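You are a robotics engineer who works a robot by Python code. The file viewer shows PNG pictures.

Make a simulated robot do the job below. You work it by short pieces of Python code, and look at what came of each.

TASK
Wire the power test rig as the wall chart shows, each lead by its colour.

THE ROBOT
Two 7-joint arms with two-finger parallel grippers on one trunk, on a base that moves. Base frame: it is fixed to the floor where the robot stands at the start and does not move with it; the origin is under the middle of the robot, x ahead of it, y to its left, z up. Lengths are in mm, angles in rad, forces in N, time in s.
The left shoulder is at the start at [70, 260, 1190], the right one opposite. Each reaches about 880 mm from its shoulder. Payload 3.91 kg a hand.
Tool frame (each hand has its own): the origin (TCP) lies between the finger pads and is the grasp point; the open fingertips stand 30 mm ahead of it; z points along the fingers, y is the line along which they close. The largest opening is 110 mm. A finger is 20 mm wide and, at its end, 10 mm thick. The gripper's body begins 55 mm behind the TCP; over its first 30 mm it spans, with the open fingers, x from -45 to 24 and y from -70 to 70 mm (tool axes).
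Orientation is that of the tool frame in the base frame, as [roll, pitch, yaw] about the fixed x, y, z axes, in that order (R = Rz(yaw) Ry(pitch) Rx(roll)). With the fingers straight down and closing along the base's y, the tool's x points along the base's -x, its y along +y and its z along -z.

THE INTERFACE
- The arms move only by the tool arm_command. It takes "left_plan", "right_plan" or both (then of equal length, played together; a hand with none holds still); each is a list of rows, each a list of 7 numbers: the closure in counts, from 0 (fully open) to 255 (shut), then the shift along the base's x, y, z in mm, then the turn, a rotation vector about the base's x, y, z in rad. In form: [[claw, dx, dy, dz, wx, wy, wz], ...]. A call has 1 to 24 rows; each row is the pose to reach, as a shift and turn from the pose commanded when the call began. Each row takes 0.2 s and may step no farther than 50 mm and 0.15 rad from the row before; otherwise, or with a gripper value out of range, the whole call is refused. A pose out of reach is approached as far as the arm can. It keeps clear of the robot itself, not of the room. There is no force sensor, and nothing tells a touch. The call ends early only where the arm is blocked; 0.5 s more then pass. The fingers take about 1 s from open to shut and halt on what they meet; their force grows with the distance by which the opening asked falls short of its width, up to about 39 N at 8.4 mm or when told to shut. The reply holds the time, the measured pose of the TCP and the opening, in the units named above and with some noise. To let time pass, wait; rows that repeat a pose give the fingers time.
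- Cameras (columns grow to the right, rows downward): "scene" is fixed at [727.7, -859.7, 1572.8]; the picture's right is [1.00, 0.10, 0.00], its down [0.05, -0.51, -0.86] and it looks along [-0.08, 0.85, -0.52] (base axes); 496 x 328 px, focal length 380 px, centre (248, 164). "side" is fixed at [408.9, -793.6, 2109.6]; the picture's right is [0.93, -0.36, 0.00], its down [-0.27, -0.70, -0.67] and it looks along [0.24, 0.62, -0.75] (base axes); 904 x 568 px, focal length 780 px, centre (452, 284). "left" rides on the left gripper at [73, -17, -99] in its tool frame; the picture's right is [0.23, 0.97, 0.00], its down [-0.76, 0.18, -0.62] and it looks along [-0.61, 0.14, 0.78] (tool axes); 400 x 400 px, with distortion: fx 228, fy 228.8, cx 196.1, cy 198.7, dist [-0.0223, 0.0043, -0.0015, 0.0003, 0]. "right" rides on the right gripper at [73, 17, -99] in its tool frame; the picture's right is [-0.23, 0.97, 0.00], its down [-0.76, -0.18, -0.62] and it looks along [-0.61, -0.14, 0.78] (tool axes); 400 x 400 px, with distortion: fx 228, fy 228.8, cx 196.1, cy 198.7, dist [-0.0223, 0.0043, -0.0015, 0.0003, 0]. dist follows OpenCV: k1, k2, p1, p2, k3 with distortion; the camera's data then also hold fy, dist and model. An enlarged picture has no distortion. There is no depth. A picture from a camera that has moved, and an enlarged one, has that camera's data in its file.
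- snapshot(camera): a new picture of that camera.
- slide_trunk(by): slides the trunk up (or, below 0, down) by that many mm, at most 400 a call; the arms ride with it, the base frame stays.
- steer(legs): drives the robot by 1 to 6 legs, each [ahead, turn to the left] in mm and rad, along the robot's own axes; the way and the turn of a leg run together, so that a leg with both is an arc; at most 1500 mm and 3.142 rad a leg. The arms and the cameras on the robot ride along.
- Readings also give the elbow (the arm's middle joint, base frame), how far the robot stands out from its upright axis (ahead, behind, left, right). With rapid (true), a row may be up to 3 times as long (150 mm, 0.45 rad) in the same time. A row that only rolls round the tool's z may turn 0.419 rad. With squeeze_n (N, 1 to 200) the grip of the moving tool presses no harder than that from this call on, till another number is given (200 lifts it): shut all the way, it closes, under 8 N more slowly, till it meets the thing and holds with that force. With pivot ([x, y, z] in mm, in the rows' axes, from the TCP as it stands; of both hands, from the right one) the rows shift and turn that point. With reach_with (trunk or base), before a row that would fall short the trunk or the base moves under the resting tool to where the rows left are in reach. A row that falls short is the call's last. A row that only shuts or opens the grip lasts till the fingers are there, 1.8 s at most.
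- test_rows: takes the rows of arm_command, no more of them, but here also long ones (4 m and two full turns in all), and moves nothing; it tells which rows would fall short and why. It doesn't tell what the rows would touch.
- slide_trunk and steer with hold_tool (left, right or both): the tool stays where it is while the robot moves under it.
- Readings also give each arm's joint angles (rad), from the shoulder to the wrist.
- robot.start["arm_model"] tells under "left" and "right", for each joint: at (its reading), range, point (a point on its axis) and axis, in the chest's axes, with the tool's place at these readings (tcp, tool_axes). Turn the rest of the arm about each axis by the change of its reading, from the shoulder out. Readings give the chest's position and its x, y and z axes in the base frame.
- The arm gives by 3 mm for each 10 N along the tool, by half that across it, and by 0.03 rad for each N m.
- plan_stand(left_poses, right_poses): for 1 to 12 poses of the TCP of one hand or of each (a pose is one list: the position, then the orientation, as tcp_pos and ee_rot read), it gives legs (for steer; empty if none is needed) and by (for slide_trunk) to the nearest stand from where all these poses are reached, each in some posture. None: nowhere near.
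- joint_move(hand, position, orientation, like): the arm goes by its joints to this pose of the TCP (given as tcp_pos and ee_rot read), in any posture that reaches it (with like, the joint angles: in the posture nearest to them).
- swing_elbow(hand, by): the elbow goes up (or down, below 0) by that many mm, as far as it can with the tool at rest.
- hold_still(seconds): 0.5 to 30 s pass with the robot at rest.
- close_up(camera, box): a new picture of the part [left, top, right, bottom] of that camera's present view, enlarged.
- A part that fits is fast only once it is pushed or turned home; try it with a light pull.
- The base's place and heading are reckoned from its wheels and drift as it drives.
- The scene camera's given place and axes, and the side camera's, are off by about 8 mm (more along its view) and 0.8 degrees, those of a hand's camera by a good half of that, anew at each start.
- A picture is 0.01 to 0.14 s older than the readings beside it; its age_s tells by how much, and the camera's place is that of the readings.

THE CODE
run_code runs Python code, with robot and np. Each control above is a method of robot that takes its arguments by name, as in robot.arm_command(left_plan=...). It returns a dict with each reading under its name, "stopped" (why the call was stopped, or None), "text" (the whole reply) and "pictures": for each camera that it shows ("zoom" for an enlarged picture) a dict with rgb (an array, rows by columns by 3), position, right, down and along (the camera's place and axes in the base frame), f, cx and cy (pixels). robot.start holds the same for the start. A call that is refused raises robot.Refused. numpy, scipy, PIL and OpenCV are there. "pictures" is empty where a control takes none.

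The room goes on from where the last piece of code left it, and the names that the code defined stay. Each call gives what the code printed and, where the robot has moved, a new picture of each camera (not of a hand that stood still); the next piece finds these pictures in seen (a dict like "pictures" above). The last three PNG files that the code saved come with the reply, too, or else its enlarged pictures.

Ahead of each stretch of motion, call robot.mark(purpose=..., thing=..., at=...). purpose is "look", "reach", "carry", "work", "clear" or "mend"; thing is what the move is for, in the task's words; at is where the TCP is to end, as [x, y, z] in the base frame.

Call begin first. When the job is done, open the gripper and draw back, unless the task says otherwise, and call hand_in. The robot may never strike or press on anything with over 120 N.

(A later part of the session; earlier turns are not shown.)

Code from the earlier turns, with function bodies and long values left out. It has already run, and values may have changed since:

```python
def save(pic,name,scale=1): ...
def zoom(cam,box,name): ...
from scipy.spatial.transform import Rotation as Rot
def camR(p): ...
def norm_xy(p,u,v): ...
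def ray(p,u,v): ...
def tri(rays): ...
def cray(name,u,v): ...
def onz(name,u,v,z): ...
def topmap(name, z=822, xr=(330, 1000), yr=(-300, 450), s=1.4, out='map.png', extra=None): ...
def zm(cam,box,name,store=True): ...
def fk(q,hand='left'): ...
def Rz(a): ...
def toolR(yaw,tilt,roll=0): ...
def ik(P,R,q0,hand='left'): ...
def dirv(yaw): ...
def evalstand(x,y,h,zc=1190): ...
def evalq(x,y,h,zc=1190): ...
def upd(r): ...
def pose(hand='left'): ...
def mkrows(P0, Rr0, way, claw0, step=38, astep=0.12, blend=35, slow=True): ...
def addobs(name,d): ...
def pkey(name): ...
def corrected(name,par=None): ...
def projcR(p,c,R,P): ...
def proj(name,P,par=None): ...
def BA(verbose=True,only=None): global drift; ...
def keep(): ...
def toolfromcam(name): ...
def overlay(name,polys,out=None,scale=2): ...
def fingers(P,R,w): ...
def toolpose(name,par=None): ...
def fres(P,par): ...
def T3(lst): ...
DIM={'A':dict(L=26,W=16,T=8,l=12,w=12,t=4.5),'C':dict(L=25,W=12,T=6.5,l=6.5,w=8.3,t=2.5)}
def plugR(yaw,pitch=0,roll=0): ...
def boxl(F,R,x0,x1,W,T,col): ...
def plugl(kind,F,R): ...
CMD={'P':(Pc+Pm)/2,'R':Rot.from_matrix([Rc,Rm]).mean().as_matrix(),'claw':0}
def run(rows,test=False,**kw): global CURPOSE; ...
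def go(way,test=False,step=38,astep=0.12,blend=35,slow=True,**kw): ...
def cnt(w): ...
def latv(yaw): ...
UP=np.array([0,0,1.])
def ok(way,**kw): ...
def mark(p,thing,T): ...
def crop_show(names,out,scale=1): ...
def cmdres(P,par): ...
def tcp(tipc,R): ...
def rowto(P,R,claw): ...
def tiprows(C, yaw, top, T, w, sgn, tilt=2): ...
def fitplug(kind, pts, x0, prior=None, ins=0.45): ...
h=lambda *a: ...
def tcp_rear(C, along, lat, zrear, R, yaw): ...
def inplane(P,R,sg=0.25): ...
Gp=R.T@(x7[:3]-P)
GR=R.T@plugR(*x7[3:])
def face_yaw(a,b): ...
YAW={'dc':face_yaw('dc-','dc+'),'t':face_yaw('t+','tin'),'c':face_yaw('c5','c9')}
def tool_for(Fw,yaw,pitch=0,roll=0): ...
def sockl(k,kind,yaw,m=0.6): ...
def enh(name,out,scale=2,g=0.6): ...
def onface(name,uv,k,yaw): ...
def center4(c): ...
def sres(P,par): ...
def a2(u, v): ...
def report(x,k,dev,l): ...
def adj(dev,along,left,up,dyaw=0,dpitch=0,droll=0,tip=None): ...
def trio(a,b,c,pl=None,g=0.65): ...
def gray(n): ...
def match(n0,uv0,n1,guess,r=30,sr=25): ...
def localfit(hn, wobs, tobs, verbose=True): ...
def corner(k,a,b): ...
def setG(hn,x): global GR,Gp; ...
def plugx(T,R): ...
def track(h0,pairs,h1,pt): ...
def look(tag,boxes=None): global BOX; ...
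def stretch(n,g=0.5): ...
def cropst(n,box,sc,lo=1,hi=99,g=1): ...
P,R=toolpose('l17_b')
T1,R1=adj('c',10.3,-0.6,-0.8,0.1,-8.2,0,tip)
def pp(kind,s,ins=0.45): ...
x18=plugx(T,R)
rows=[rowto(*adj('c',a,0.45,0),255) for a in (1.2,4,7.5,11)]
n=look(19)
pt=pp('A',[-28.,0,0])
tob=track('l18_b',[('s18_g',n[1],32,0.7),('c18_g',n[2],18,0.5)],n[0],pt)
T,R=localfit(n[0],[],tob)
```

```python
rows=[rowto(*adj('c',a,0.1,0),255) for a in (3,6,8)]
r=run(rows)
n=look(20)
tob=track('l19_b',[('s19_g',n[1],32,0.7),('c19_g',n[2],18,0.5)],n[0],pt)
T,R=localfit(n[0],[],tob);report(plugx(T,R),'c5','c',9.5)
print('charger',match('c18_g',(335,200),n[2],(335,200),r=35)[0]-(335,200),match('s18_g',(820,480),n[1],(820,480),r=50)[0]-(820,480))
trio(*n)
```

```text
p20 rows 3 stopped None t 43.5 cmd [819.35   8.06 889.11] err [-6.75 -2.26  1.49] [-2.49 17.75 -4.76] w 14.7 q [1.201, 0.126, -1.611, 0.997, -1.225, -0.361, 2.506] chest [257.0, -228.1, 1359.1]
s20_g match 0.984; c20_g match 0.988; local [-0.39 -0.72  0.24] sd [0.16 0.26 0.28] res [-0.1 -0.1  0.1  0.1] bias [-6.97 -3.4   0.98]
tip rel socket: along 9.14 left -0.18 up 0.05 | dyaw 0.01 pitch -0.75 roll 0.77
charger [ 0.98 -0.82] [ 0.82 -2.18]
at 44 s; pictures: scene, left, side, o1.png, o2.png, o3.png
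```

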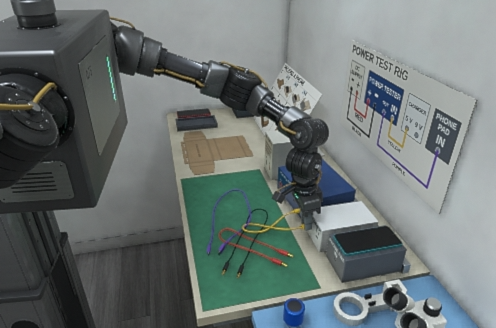

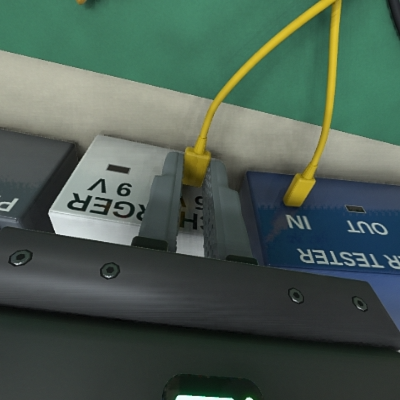

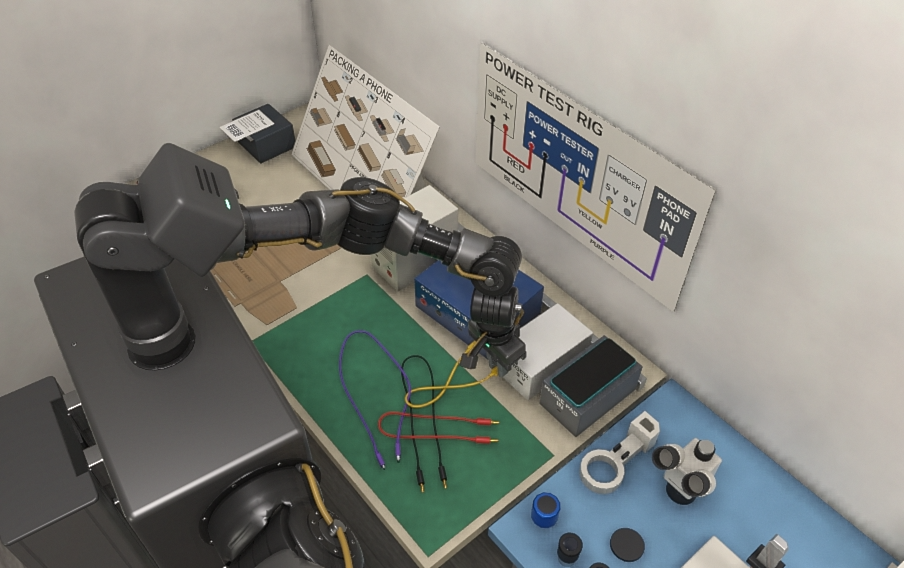

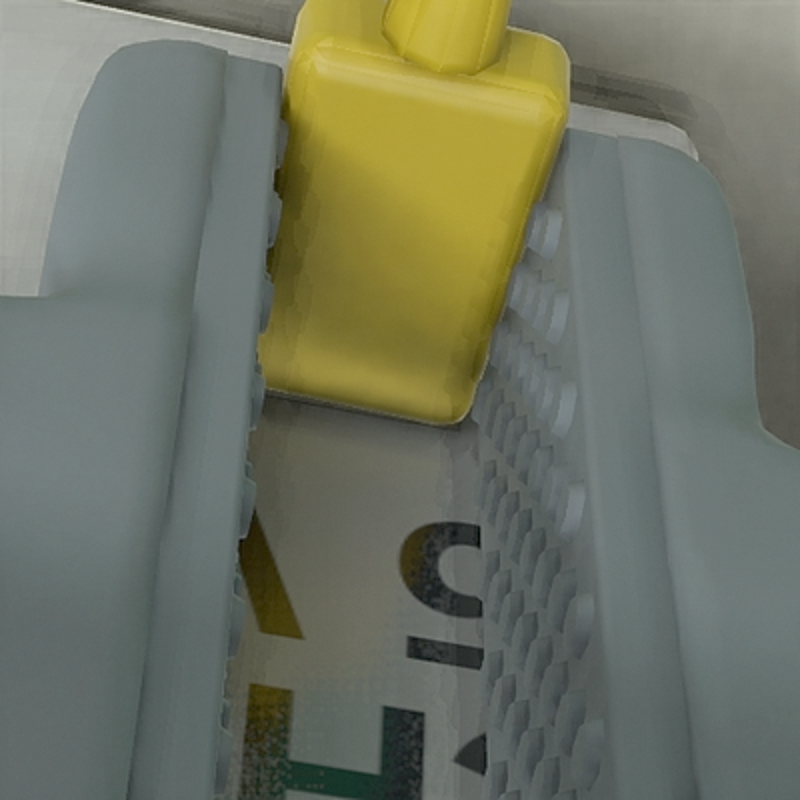

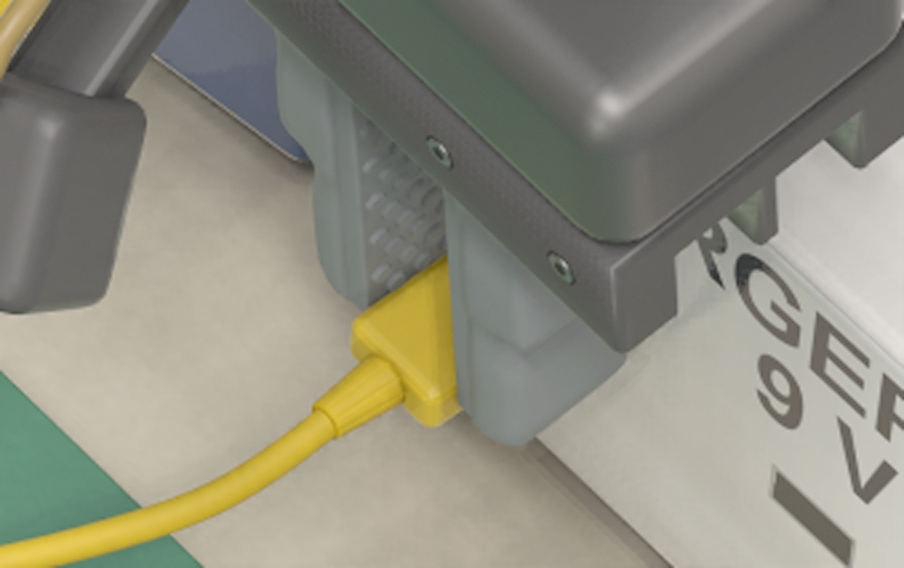

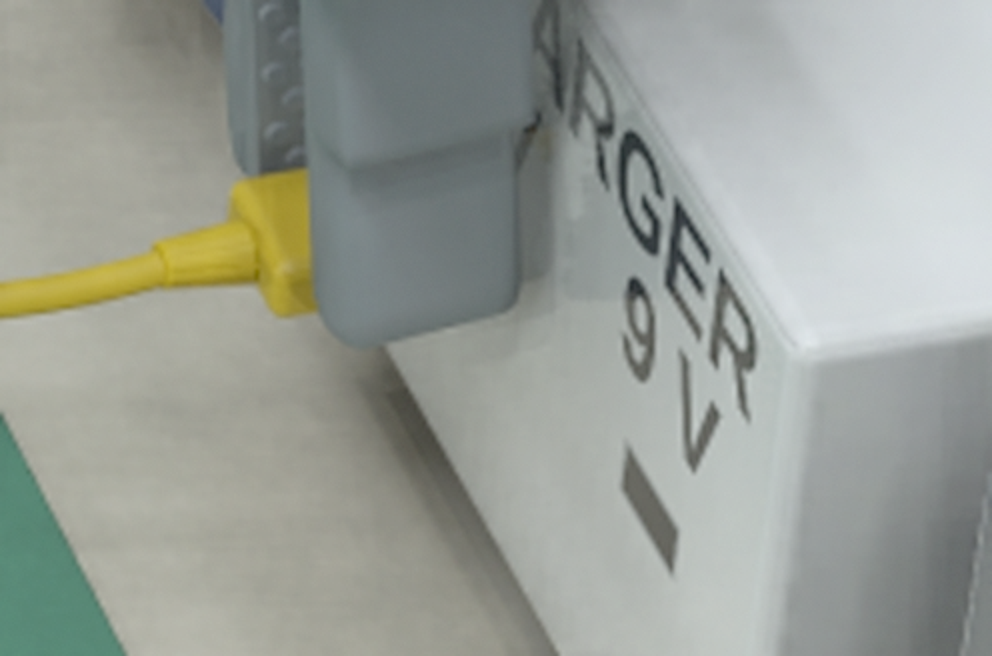

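```python
rows=[rowto(*adj('c',a,0,0),255) for a in (2.2,2.3,-4,-9.5)]
r=run(rows)
n=look(21)
tob=track('l20_b',[('s20_g',n[1],32,0.7),('c20_g',n[2],18,0.5)],n[0],pt)
T,R=localfit(n[0],[],tob);report(plugx(T,R),'c5','c',9.5)
print('charger',match('c18_g',(335,200),n[2],(335,200),r=35)[0]-(335,200),match('s18_g',(820,480),n[1],(820,480),r=50)[0]-(820,480))
print('face in hand picture',match('l20_b',(190,310),n[0],(190,310),r=45,sr=20))
enh(n[0],'o1');zm('side',[360,380,520,500],'s21_w',False);overlay('s21_w',[],'o2',1);zm('scene',[200,200,305,285],'c21_w',False);overlay('c21_w',[],'o3',2)
```

```text
p21 rows 4 stopped None t 44.7 cmd [810.4    4.87 889.11] err [4.3  1.63 0.29] [ 4.79 -6.18  0.13] w 14.7 q [1.196, 0.145, -1.606, 1.051, -1.22, -0.405, 2.538] chest [260.3, -226.4, 1359.5]
s21_g match 0.991; c21_g match 0.987; local [ 0.59 -0.04  2.11] sd [0.15 0.26 0.28] res [ 0.2 -0.5 -0.5  0.7] bias [3.59 1.27 0.26]
tip rel socket: along 11.90 left 0.84 up -0.06 | dyaw 0.45 pitch 0.59 roll 0.72
charger [ 9.73 -5.11] [  9.78 -16.82]
face in hand picture (array([189.1 , 315.17]), 0.9690396785736084)
at 45 s; pictures: scene, right, side, o1.png, o2.png, o3.png
```

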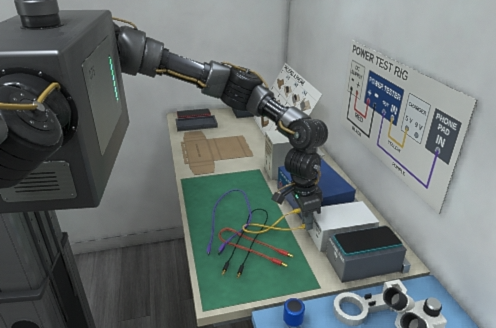

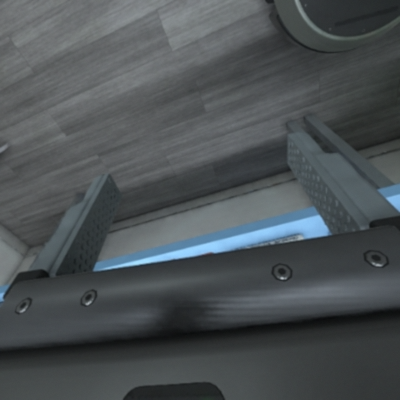

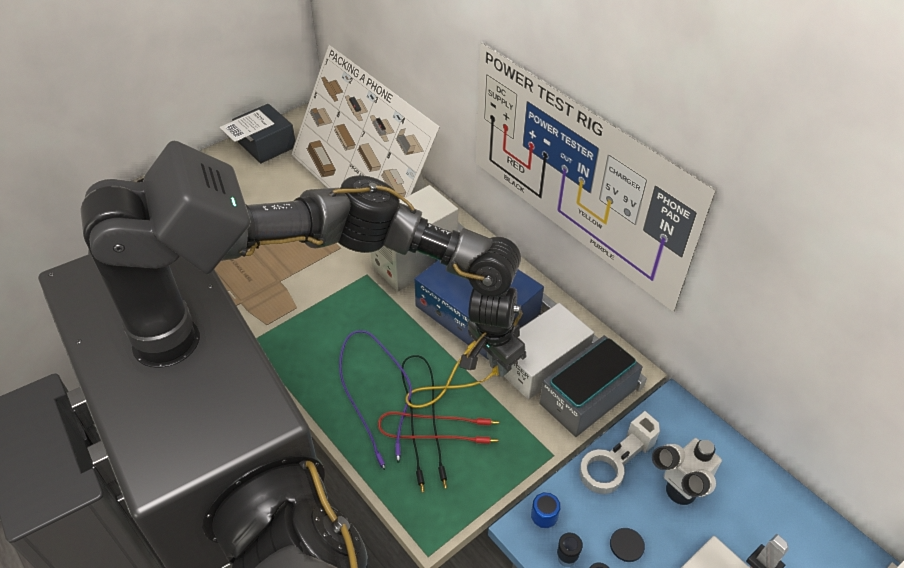

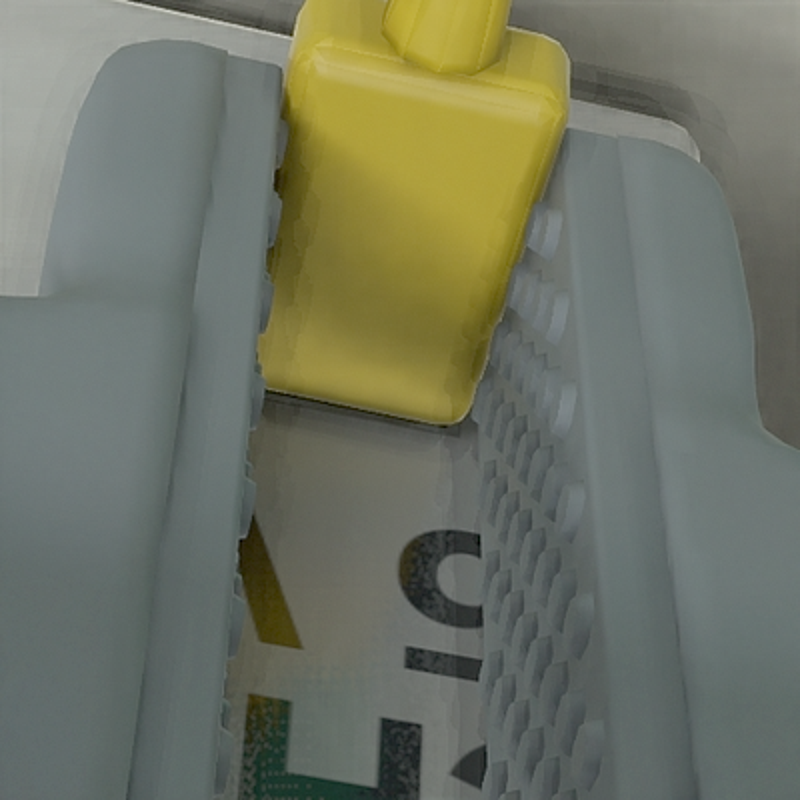

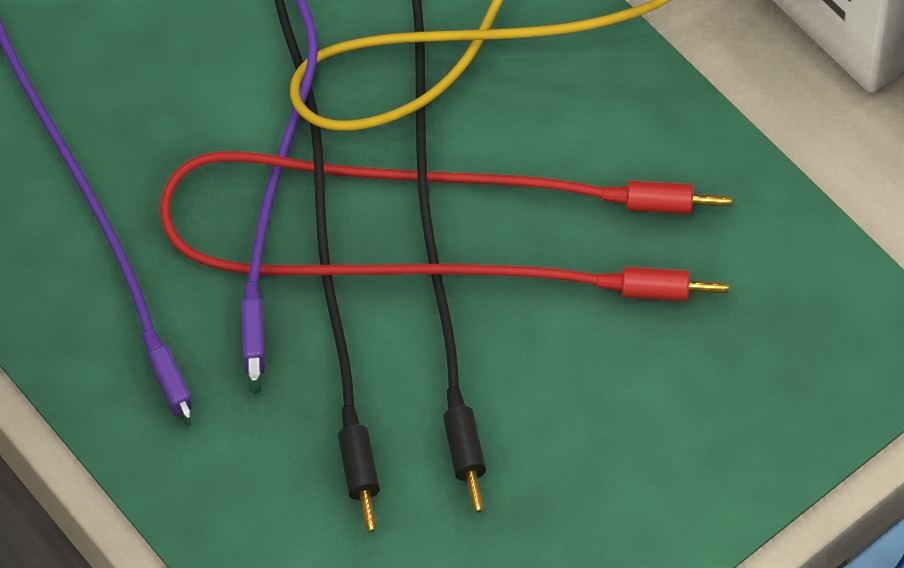

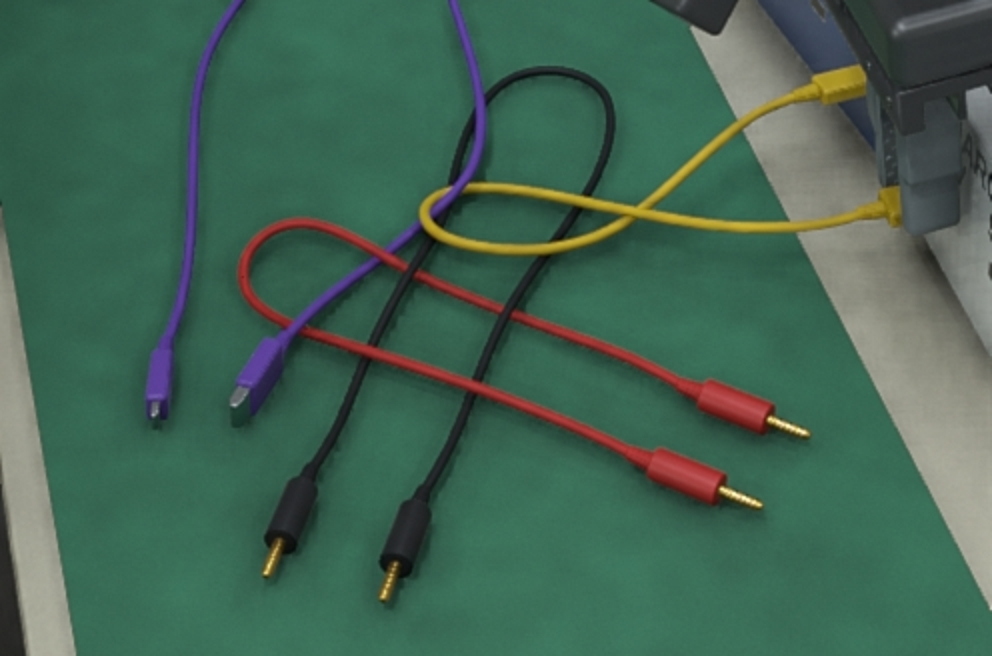

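```python
zm('side',[372,430,422,475],'s21_p',False);zm('scene',[200,232,240,262],'c21_p',False)
overlay('s21_p',[],'o1',1);overlay('c21_p',[],'o2')
```

```text
at 45 s; pictures: o1.png, o2.png
```

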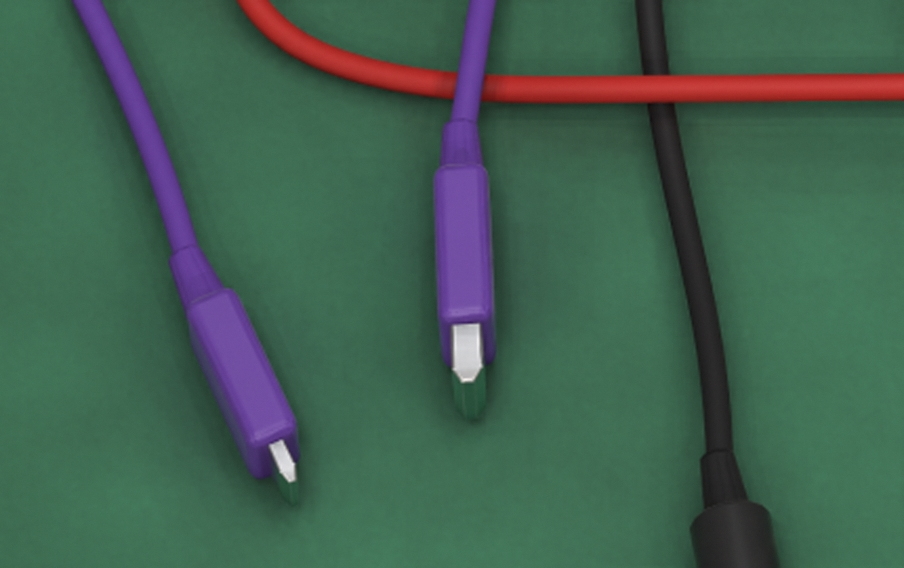

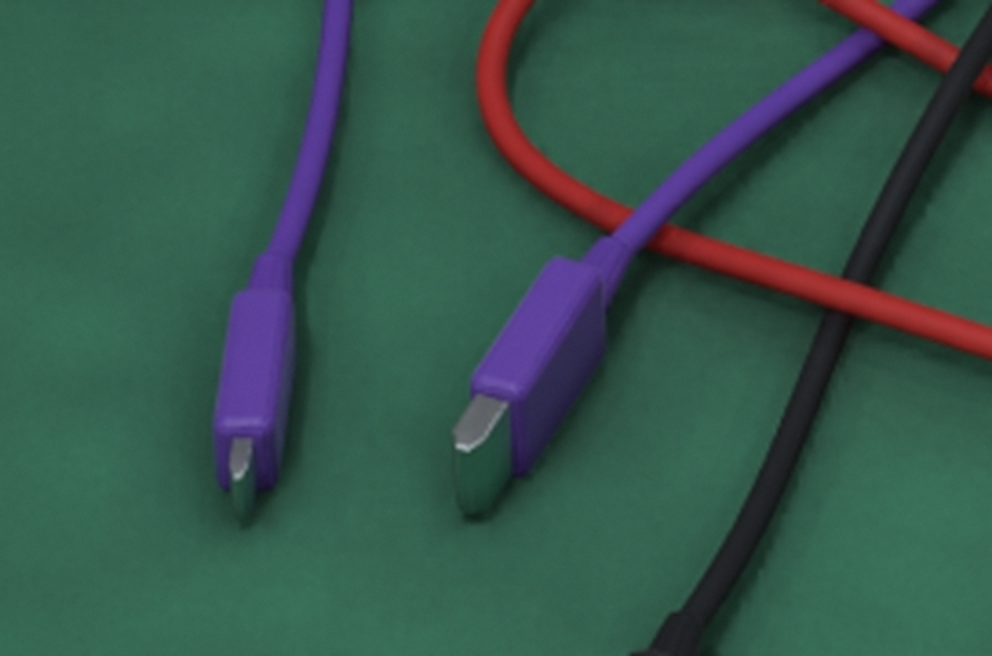

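```python
xpA=fitplug('A',[('s21_p',(-1,1,1),(436,167),2),('s21_p',(-1,1,-1),(487,165),2),('s21_p',(0,1,1),(441,318),2),('s21_p',(0,1,-1),(492,315),2),('s21_p',(0,-1,-1),(494,362),3),
 ('c21_p',(-1,1,1),h(556,256),1),('c21_p',(-1,1,-1),h(601,265),1),('c21_p',(0,1,1),h(472,383),1),('c21_p',(0,1,-1),h(523,392),1),('c21_p',(0,-1,-1),h(524,474),1),('c21_p',(-1,-1,-1),h(605,342),1.5)],[575,-90,828,-110,0,90])
xpC=fitplug('C',[('s21_p',(-1,1,1),(188,302),2),('s21_p',(-1,1,-1),(234,288),2),('s21_p',(0,1,1),(250,440),2),('s21_p',(0,1,-1),(296,424),2),('s21_p',(0,-1,1),(254,478),3),
 ('c21_p',(-1,1,1),h(235,290),1),('c21_p',(-1,1,-1),h(285,290),1),('c21_p',(0,1,1),h(216,424),1),('c21_p',(0,1,-1),h(270,424),1),('c21_p',(0,-1,-1),h(272,488),1),('c21_p',(0,-1,1),h(219,488),1.5)],[547,-90,826,-88,0,90])
CA=xpA[:3]-12.5*dirv(xpA[3]);CCc=xpC[:3]-12.5*dirv(xpC[3]);print(CA,CCc,(CCc-CA)@latv(xpA[3]),(CCc-CA)@dirv(xpA[3]))
for uv in [(670,170),(697,280),(715,400)]:
    q=onz('s21_p',*uv,822.5);print(q,(q-CA)@latv(xpA[3]),(q-CA)@dirv(xpA[3]))
for uv in [(380,72),(560,88)]:
    q=onz('s21_p',*uv,823);print('red',q,(q-CA)@latv(xpA[3]),(q-CA)@dirv(xpA[3]))
```

```text
A [ 578.44  -92.02  828.97 -106.01   -2.92   88.37] sd [0.13 0.32 0.39 0.44 0.62 0.87] res [ 0.5 -0.2 -0.5 -0.4  0.4 -0.  -0.4  0.3 -0.4  0.4 -1.6 -3.1  1.   0.2 -0.1 -2.  -0.2  1.5  1.   2.1  0.2  2. ]
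C [547.21 -98.97 827.79 -84.67  -0.72  88.75] sd [0.12 0.3  0.38 0.45 0.7  1.13] res [ 0.7  1.4 -2.7  0.6  1.3  0.7 -1.9  0.7  0.5  0.5  1.9 -1.   0.6 -0.3  1.8 -0.7 -1.  -0.  -0.8 -0.   1.1 -0.5]
[581.89 -80.   828.97] [546.05 -86.52 827.79] -32.654412940563994 16.15397958893791
[615.95 -71.41 822.5 ] 30.367443694369523 -17.653746747076294
[613.89 -90.06 822.5 ] 33.53576382980859 0.8408974630539251
[ 610.13 -109.49  822.5 ] 35.27853489629024 20.550114227222522
red [580.68 -41.28 823.  ] -11.840892087346694 -36.88850024836525
red [604.92 -53.02 823.  ] 14.693468648064801 -32.28948065601818
at 45 s; pictures: none, as the robot has not moved
```

```python
BIAS=np.array([-0.2,-0.5,0.4])
P1=CMD['P']+3.3*dirv(YAW['c']);R1=CMD['R']
yw=-106;w=26
def tiprows2(C,yaw,top,T,w,sgn,prof,tilt=2):
    R=toolR(yaw,tilt);out=[]
    for s_,hh in prof:
        lat=-sgn*(T/2-s_-w/2)
        tipc=np.array([C[0],C[1],top+hh])+lat*latv(yaw);out.append((tcp(tipc,R),R,cnt(w)))
    return out
tr=tiprows2(CA,yw,837.4,8,w,-1,[(-3.5,6),(-3,-6),(0,-6),(2,-4.5),(4,-3.2),(7,-2),(11,-2),(15,-3)])
Rg=toolR(yw,8);hov=tcp_rear(CA,-0.5,-12,836,Rg,yw)
way=[(P1+UP*50-8*dirv(20),R1,cnt(30)),(np.array([700,-45,950.]),toolR(-45,4),cnt(w)),(tr[0][0]+UP*35,tr[0][1],cnt(w)),tr[0]]
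if ok(way+[tr[1],(hov,Rg,cnt(w))],astep=0.14):
    mark('clear','yellow lead big plug',P1+UP*50)
    r=run([rowto(P1,R1,cnt(25)),rowto(P1,R1,cnt(30))])
    mark('reach','purple lead big plug',tr[0][0])
    r=go(way,astep=0.14)
    rows=[rowto(*t) for t in tr[1:]]+[rowto((tr[-1][0]+hov)/2+UP*3,toolR(yw,5),cnt(w)),rowto(hov,Rg,cnt(w))]
    mark('work','purple lead big plug (lay it flat)',hov)
    r=run(rows)
    zm('left',[135,95,255,215],'l24_a',False);zm('side',[372,430,422,475],'s24_p',False);zm('scene',[200,232,240,262],'c24_p',False)
    trio('l24_a','s24_p','c24_p',g=0.8)
```

```text
p22 rows 2 stopped None t 45.5 cmd [813.51   5.98 889.11] err [-2.11 -1.88  0.39] [-6.17  0.58 -0.02] w 29.9 q [1.196, 0.145, -1.602, 1.042, -1.22, -0.393, 2.531] chest [258.0, -227.2, 1359.9]
p23 rows 19 stopped None t 49.7 cmd [577.09 -76.98 872.98] err [ 0.21 -0.32  0.32] [ 2.36 -2.33  2.51] w 26.9 q [1.258, 0.143, -2.054, 1.885, -1.121, -0.443, 1.211] chest [257.6, -227.3, 1360.4]
p24 rows 9 stopped None t 51.9 cmd [571.84 -71.7  866.7 ] err [0.36 0.8  0.3 ] [ 4.02 -2.78  3.67] w 26.9 q [1.227, 0.246, -2.032, 1.899, -1.018, -0.426, 1.073] chest [258.3, -226.7, 1361.1]
at 52 s; pictures: scene, left, side, o1.png, o2.png, o3.png
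```

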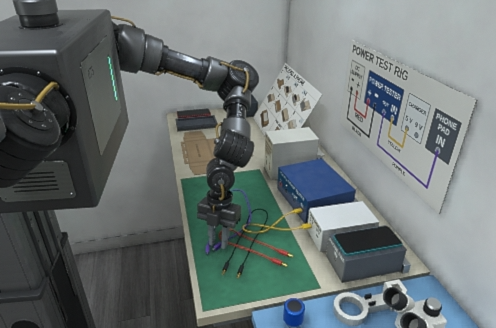

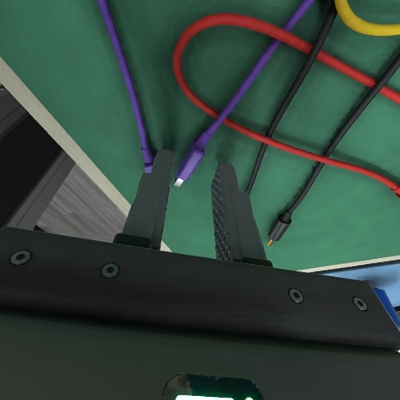

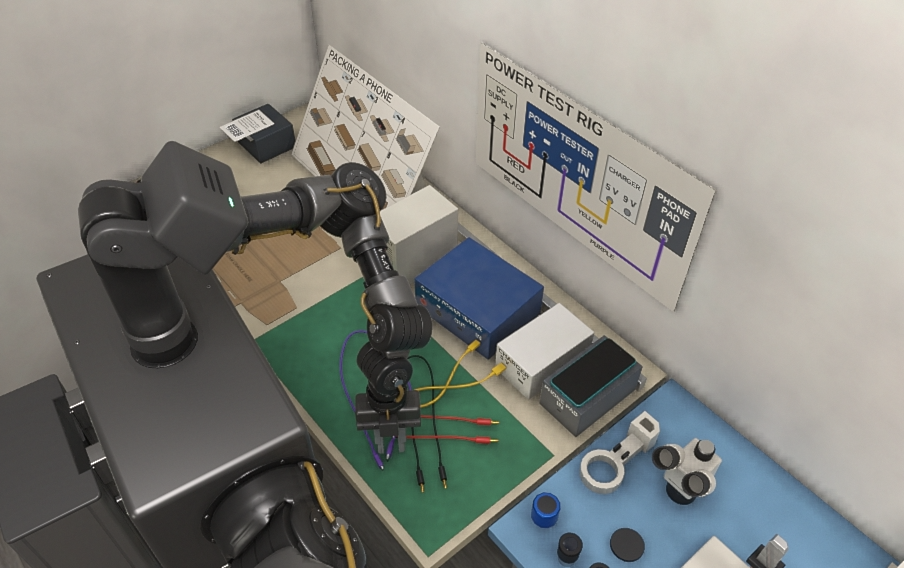

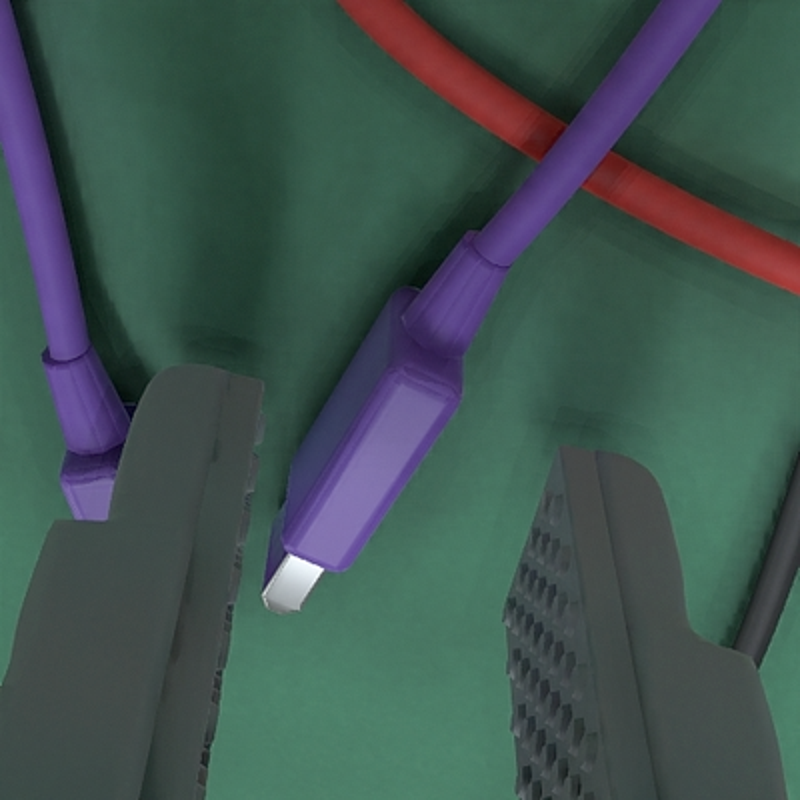

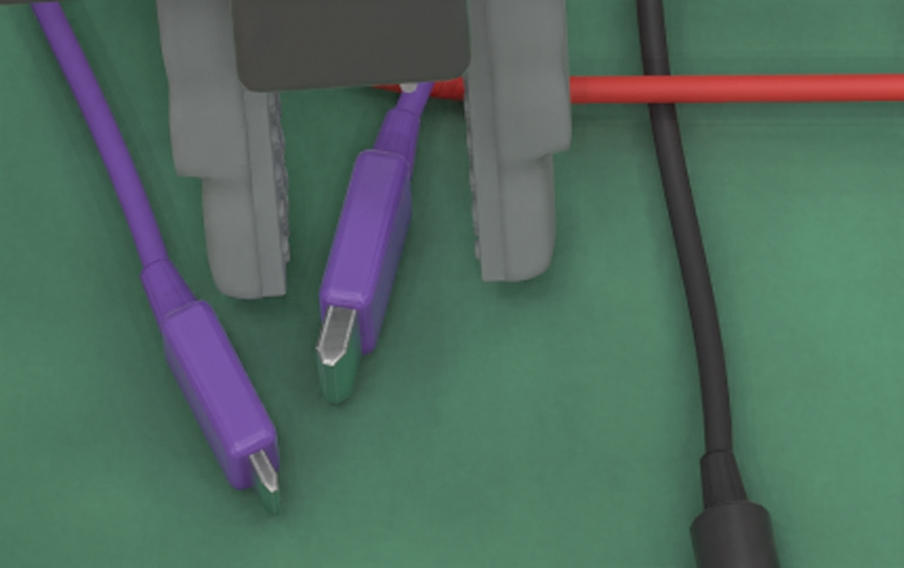

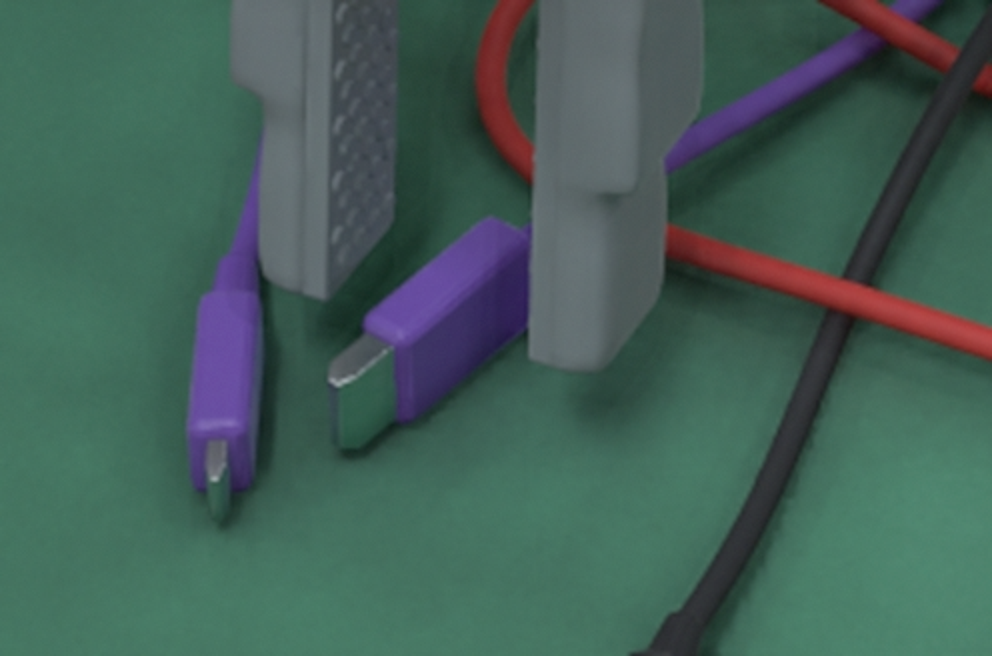

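```python
xpA=fitplug('A',[('s24_p',(-1,1,1),(357,152),2),('s24_p',(-1,1,-1),(404,156),2),('s24_p',(0,1,1),(320,294),2),('s24_p',(0,1,-1),(367,300),2),('s24_p',(0,-1,-1),(374,350),3),
 ('c24_p',(-1,1,1),h(490,217),1),('c24_p',(0,1,1),h(364,322),1),('c24_p',(0,1,-1),h(407,339),1),('c24_p',(0,-1,-1),h(411,422),1)],[565,-90,828,-120,0,90])
def ppw(kind,x,s,ins=0.45):
    D=DIM[kind];l=np.array(s,float) if isinstance(s,list) else np.array([(-D['L']+ins) if s[0]<0 else -ins,s[1]*(D['W']/2-ins),s[2]*(D['T']/2-ins)])
    return x[:3]+plugR(*x[3:])@l
T,R=localfit('l24_a',[('l24_a',ppw('A',xpA,s_),h(*uv),2.5) for s_,uv in [((-1,1,1),(392,368)),((-1,1,-1),(462,398)),((0,1,1),(281,548)),((0,1,-1),(343,572)),((-1,-1,1),(396,286))]],
  [('s24_p',np.array([-9.7,13.8,30]),(482,281),2),('s24_p',np.array([-9.7,-13.8,30]),(285,296),2),('c24_p',np.array([-9.7,13.8,30]),h(529,359),1),('c24_p',np.array([-9.7,-13.8,30]),h(326,300),1)])
CA=xpA[:3]-12.5*plugR(*xpA[3:])[:,0];print(CA)
```

```text
A [ 562.62  -83.17  828.66 -120.66    0.45   90.42] sd [0.13 0.34 0.41 0.55 0.76 1.12] res [ 0.2 -1.1  0.4  0.7 -0.8 -0.2 -0.3  0.7 -0.5  1.5 -1.  -1.5  0.8 -2.7  0.4  0.4  0.8  3.2]
local [ 0.71 -0.69 -0.71] sd [0.19 0.19 0.21] res [ 0.  -0.1 -0.2  0.5 -0.1 -0.3  0.2  0.3  0.7 -1.2 -1.9  0.3  0.8 -0.7 -1.2 -0.4  2.3  0.8] bias [ 0.37  0.68 -0.4 ]
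[568.99 -72.42 828.56]
at 52 s; pictures: none, as the robot has not moved
```

```python
BIAS=np.array([0.2,0.3,-0.1]);ZM=820.4
def rollover(C0,yaw0,kind,C1,yaw1,sg=1,phim=48,gripz=2.0,wend=28,test=True):
    # sg=+1: top goes to the plug's right. returns lists of (P,R,claw)
    D=DIM[kind];W,T_=D['W'],D['T'];R_=toolR(yaw0,0)
    tipc=np.array([C0[0],C0[1],C0[2]+gripz]);hz=W/2+gripz
    A=[(tcp(tipc+UP*5,R_),R_,cnt(T_+14)),(tcp(tipc,R_),R_,cnt(T_+10)),(tcp(tipc,R_),R_,255)]
    B=[];N=7
    for i in range(1,N+1):
        f=i/N;phi=np.radians(phim*f);yaw=yaw0+(yaw1-yaw0)*min(1,f*1.4);C=np.array(C0)+(np.array(C1)-np.array(C0))*min(1,f*1.4)
        rv=-sg*latv(yaw);piv=np.array([C[0],C[1],ZM+1.3+2*np.sin(np.pi*f)])+rv*T_/2
        tc=piv+rv*(-T_/2*np.cos(phi)+hz*np.sin(phi))+UP*(T_/2*np.sin(phi)+hz*np.cos(phi))
        R_=toolR(yaw,0,sg*phim*f);B.append((tcp(tc,R_),R_,255))
    up0=piv+rv*(-T_*np.cos(phi)+hz*np.sin(phi))+UP*(T_*np.sin(phi)+hz*np.cos(phi))
    Cc=[]
    for ph,w_,dr,dz in[(phim,T_+3.5,0,0.5),(40,T_+7,0.8,0.8),(32,T_+10.5,1.8,0.5),(24,T_+14,3,-0.5),(16,T_+17.5,4,-1.8),(8,wend,5,-3.2)]:
        p_=np.radians(ph);tc=up0+rv*dr+UP*dz+w_/2*(rv*np.cos(p_)-UP*np.sin(p_));R_=toolR(yaw1,0,sg*ph);Cc.append((tcp(tc,R_),R_,cnt(w_)))
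        print('phi',ph,'w',w_,'upper tip h %.1f'%(up0[2]+dz-ZM),'lower corner h %.1f'%(up0[2]+dz-ZM-(w_+10)*np.sin(p_)+4*(np.sin(p_)+np.cos(p_)-1)))
    flat=piv+rv*W/2
    return A,B,Cc,flat
C1=CA+13*latv(-116);yw=-112
A,B,Cc,flat=rollover(CA,-120.7,'A',C1,yw)
Rg=toolR(yw,8);hov=tcp_rear(flat,0,0,836,Rg,yw)
Dd=[((Cc[-1][0]+hov)/2+UP*3,toolR(yw,3,2),cnt(28)),(hov,Rg,cnt(28))]
pre=[((CMD['P']+A[0][0])/2,toolR(-113,4),cnt(26))]
rows=[rowto(*t) for t in pre+A+B+Cc+Dd];print(np.array(rows));t=run(rows,test=True)
```

```text
phi 48 w 11.5 upper tip h 14.4 lower corner h 0.1
phi 40 w 15 upper tip h 14.7 lower corner h 0.3
phi 32 w 18.5 upper tip h 14.4 lower corner h 0.8
phi 24 w 22 upper tip h 13.4 lower corner h 1.7
phi 16 w 25.5 upper tip h 12.1 lower corner h 3.3
phi 8 w 28 upper tip h 10.7 lower corner h 6.0
[[195.    -1.53  -0.51  -0.52   0.07  -0.02  -0.12]
 [204.    -3.05  -1.02  -1.04   0.13  -0.06  -0.26]
 [213.    -3.05  -1.02  -6.04   0.13  -0.06  -0.26]
 [255.    -3.05  -1.02  -6.04   0.13  -0.06  -0.26]
 [255.    -4.92   0.17  -3.84   0.08  -0.16  -0.22]
 [255.    -6.91   1.09  -3.53   0.04  -0.27  -0.18]
 [255.    -8.96   1.72  -4.1    0.    -0.38  -0.14]
 [255.   -10.98   2.02  -5.6   -0.03  -0.5   -0.1 ]
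 [255.   -12.9    1.98  -8.03  -0.07  -0.61  -0.06]
 [255.   -16.68   3.51 -11.28  -0.11  -0.72  -0.05]
 [255.   -20.16   4.91 -15.16  -0.15  -0.83  -0.04]
 [228.   -21.24   5.35 -15.96  -0.15  -0.83  -0.04]
 [220.   -20.95   5.24 -13.3   -0.1   -0.7   -0.05]
 [212.   -20.69   5.13 -11.22  -0.05  -0.57  -0.06]
 [204.   -20.42   5.02  -9.83  -0.01  -0.44  -0.07]
 [196.   -19.74   4.75  -8.74   0.04  -0.31  -0.08]
 [190.   -18.36   4.19  -7.7    0.09  -0.18  -0.09]
 [190.    -9.65   2.92  -0.6    0.07  -0.06  -0.1 ]
 [190.    -0.93   1.65   0.5    0.    -0.    -0.1 ]]
19 every row is in reach
at 52 s; pictures: scene, side
```

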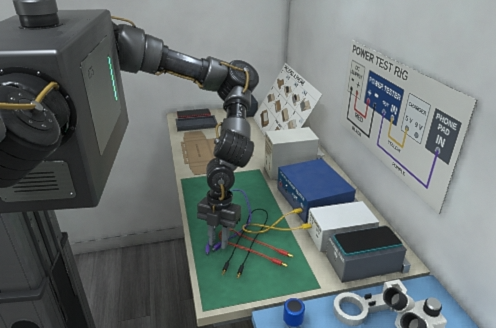

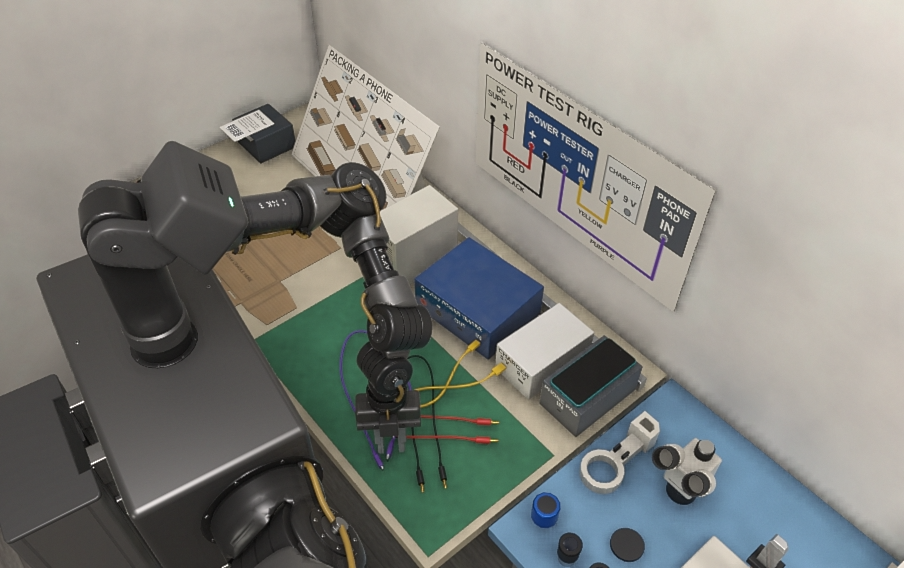

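```python
mark('mend','purple lead big plug (lay it flat)',B[-1][0])
r=run([rowto(*t) for t in pre+A+B])
zm('left',[150,110,250,210],'l25_a',False);zm('side',[372,430,422,475],'s25_p',False);zm('scene',[200,232,240,262],'c25_p',False)
P,R=toolpose('l25_a');print(P-CMD['P'])
trio('l25_a','s25_p','c25_p',fingers(P,R,8),g=0.8)
```

```text
Traceback (most recent call last):
  File "code68", line 3, in <module>
    r=run([rowto(*t) for t in pre+A+B])
  File "code22", line 9, in run
    r=upd(robot.arm_command(left_plan=rows,**kw))
          ~~~~~~~~~~~~~~~~~^^^^^^^^^^^^^^^^^^^^^
Refused: row 2 steps farther than a row can; nothing moved
at 52 s; pictures: scene, side
```

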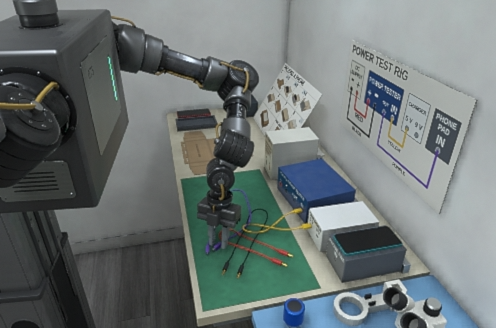

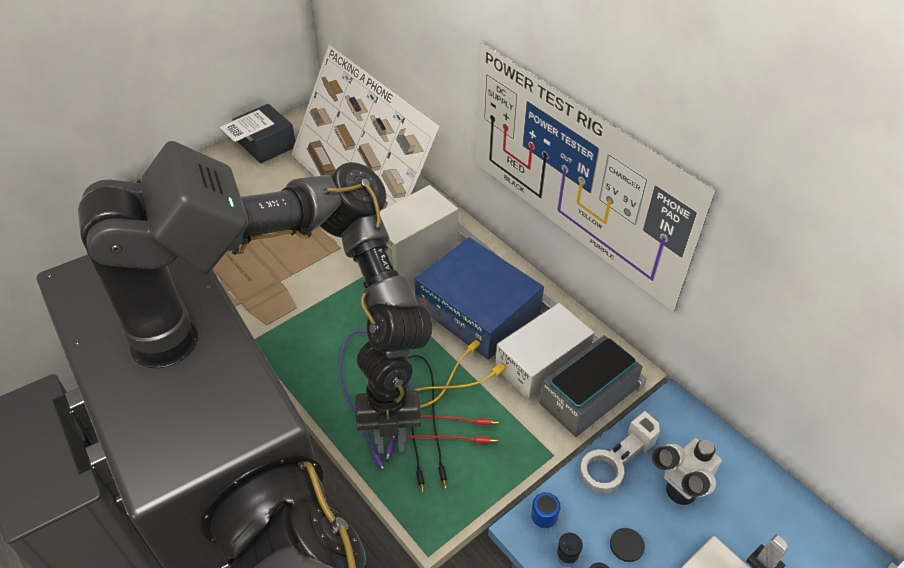

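```python
pre=[((CMD['P']+A[0][0])/2,toolR(-113.35,4),cnt(26))]
rows=[rowto(*t) for t in pre+A+B]
def maxstep(rows):
    r=np.array([[0]*7]+rows);Rr=Rot.from_rotvec(r[:,4:]);return np.linalg.norm(np.diff(r[:,1:4],axis=0),axis=1).max(),(Rr[1:]*Rr[:-1].inv()).magnitude().max(),np.linalg.norm(np.diff(r[:,4:],axis=0),axis=1).max()
print(maxstep(rows))
r=run(rows)
zm('left',[150,110,250,210],'l25_a',False);zm('side',[372,430,422,475],'s25_p',False);zm('scene',[200,232,240,262],'c25_p',False)
P,R=toolpose('l25_a');print(P-CMD['P'])
trio('l25_a','s25_p','c25_p',fingers(P,R,8),g=0.8)
```

```text
(np.float64(5.395139817469165), np.float64(0.14602529612774168), np.float64(0.14602578575245306))
p25 rows 11 stopped None t 55.7 cmd [551.69 -66.79 851.54] err [ 0.01 -0.41 -0.04] [ 5.82  1.06 -0.82] w 6.8 q [0.798, 0.389, -2.522, 2.004, 1.326, -0.951, -0.948] chest [257.0, -227.5, 1360.4]
[ 0.73 -0.03  1.31]
at 56 s; pictures: scene, left, side, o1.png, o2.png, o3.png
```

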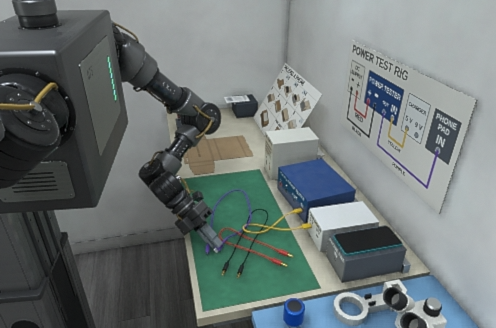

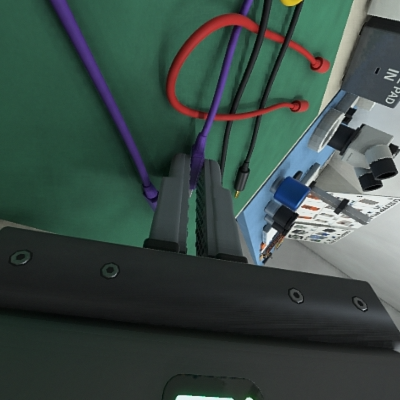

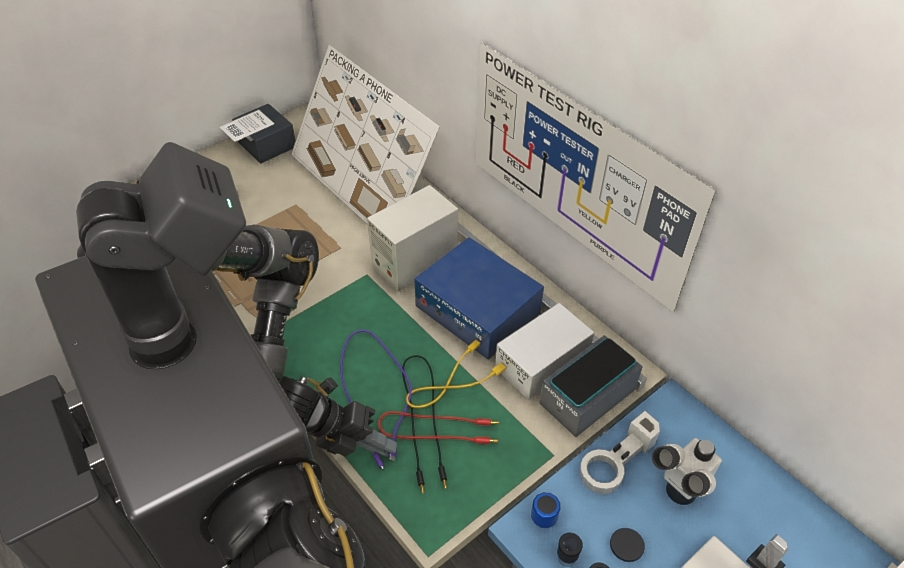

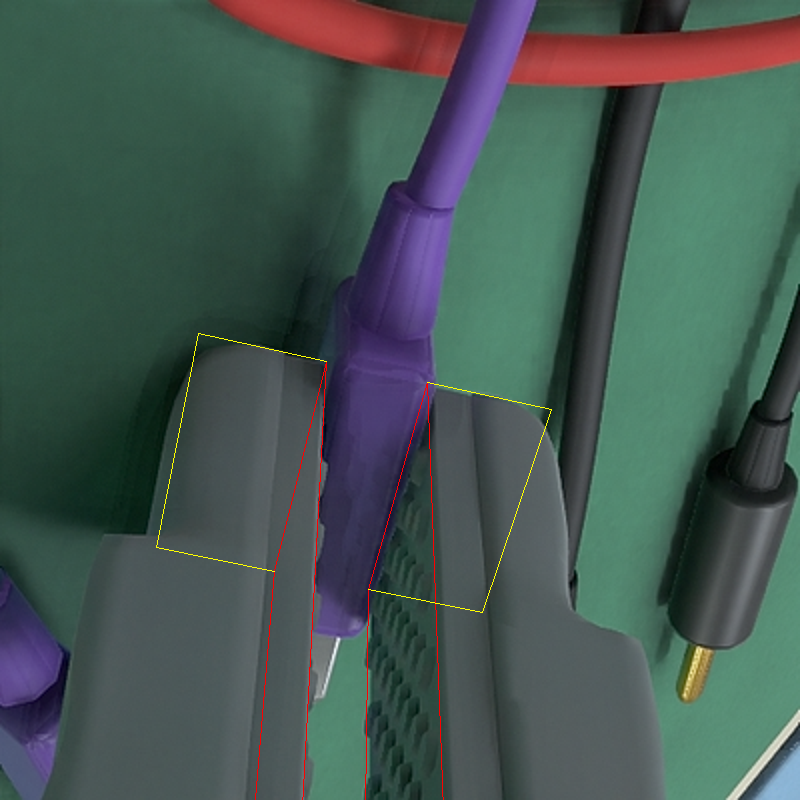

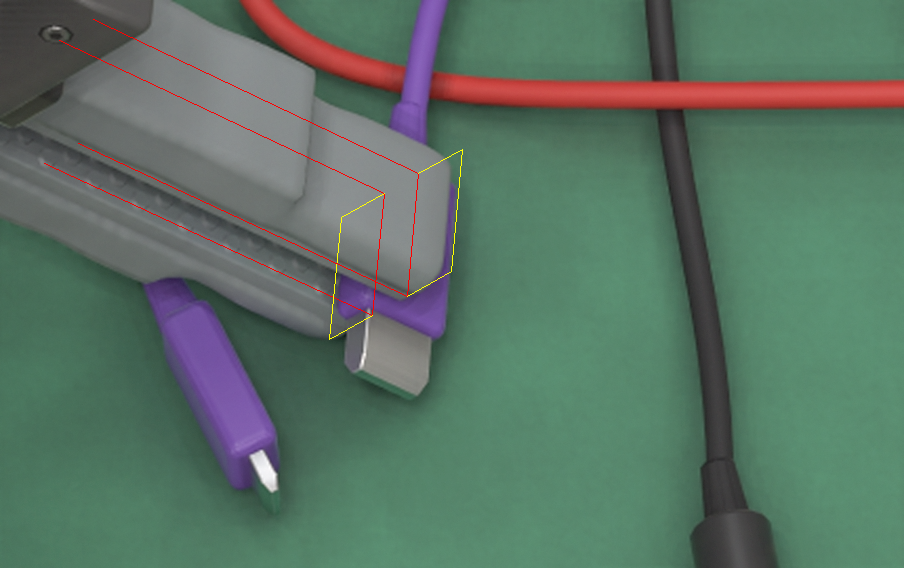

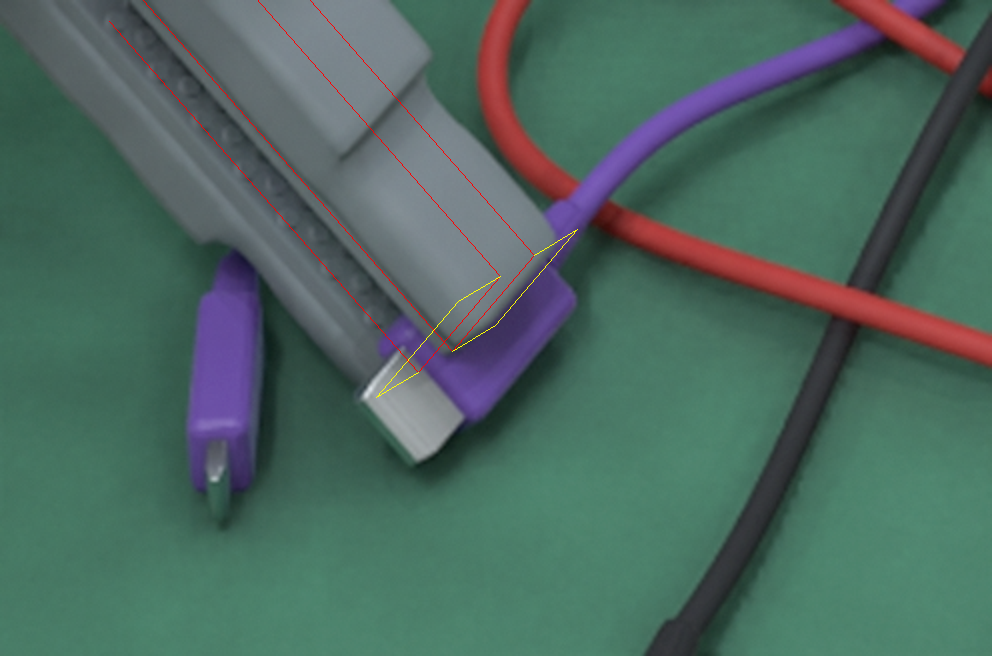

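```python
seq=[(p+UP*d,R_,c) for (p,R_,c),d in zip(Cc,(.8,1,.8,.4,0,0))]+Dd
rows=[rowto(*t) for t in seq];print(maxstep(rows))
r=run(rows)
zm('left',[135,95,255,215],'l26_a',False);zm('side',[372,430,422,475],'s26_p',False);zm('scene',[200,232,240,262],'c26_p',False)
trio('l26_a','s26_p','c26_p',g=0.8)
```

```text
(np.float64(11.315704682161133), np.float64(0.13962634015954645), np.float64(0.13962634015954645))
p26 rows 8 stopped None t 60.4 cmd [570.91 -70.05 867.2 ] err [ 0.49 -1.55  3.1 ] [-4.29 -4.23 -4.04] w 28.2 q [-0.094, -0.148, -0.319, 1.95, -0.093, -1.943, -1.778] chest [257.7, -227.6, 1358.6]
at 60 s; pictures: scene, left, side, o1.png, o2.png, o3.png
```

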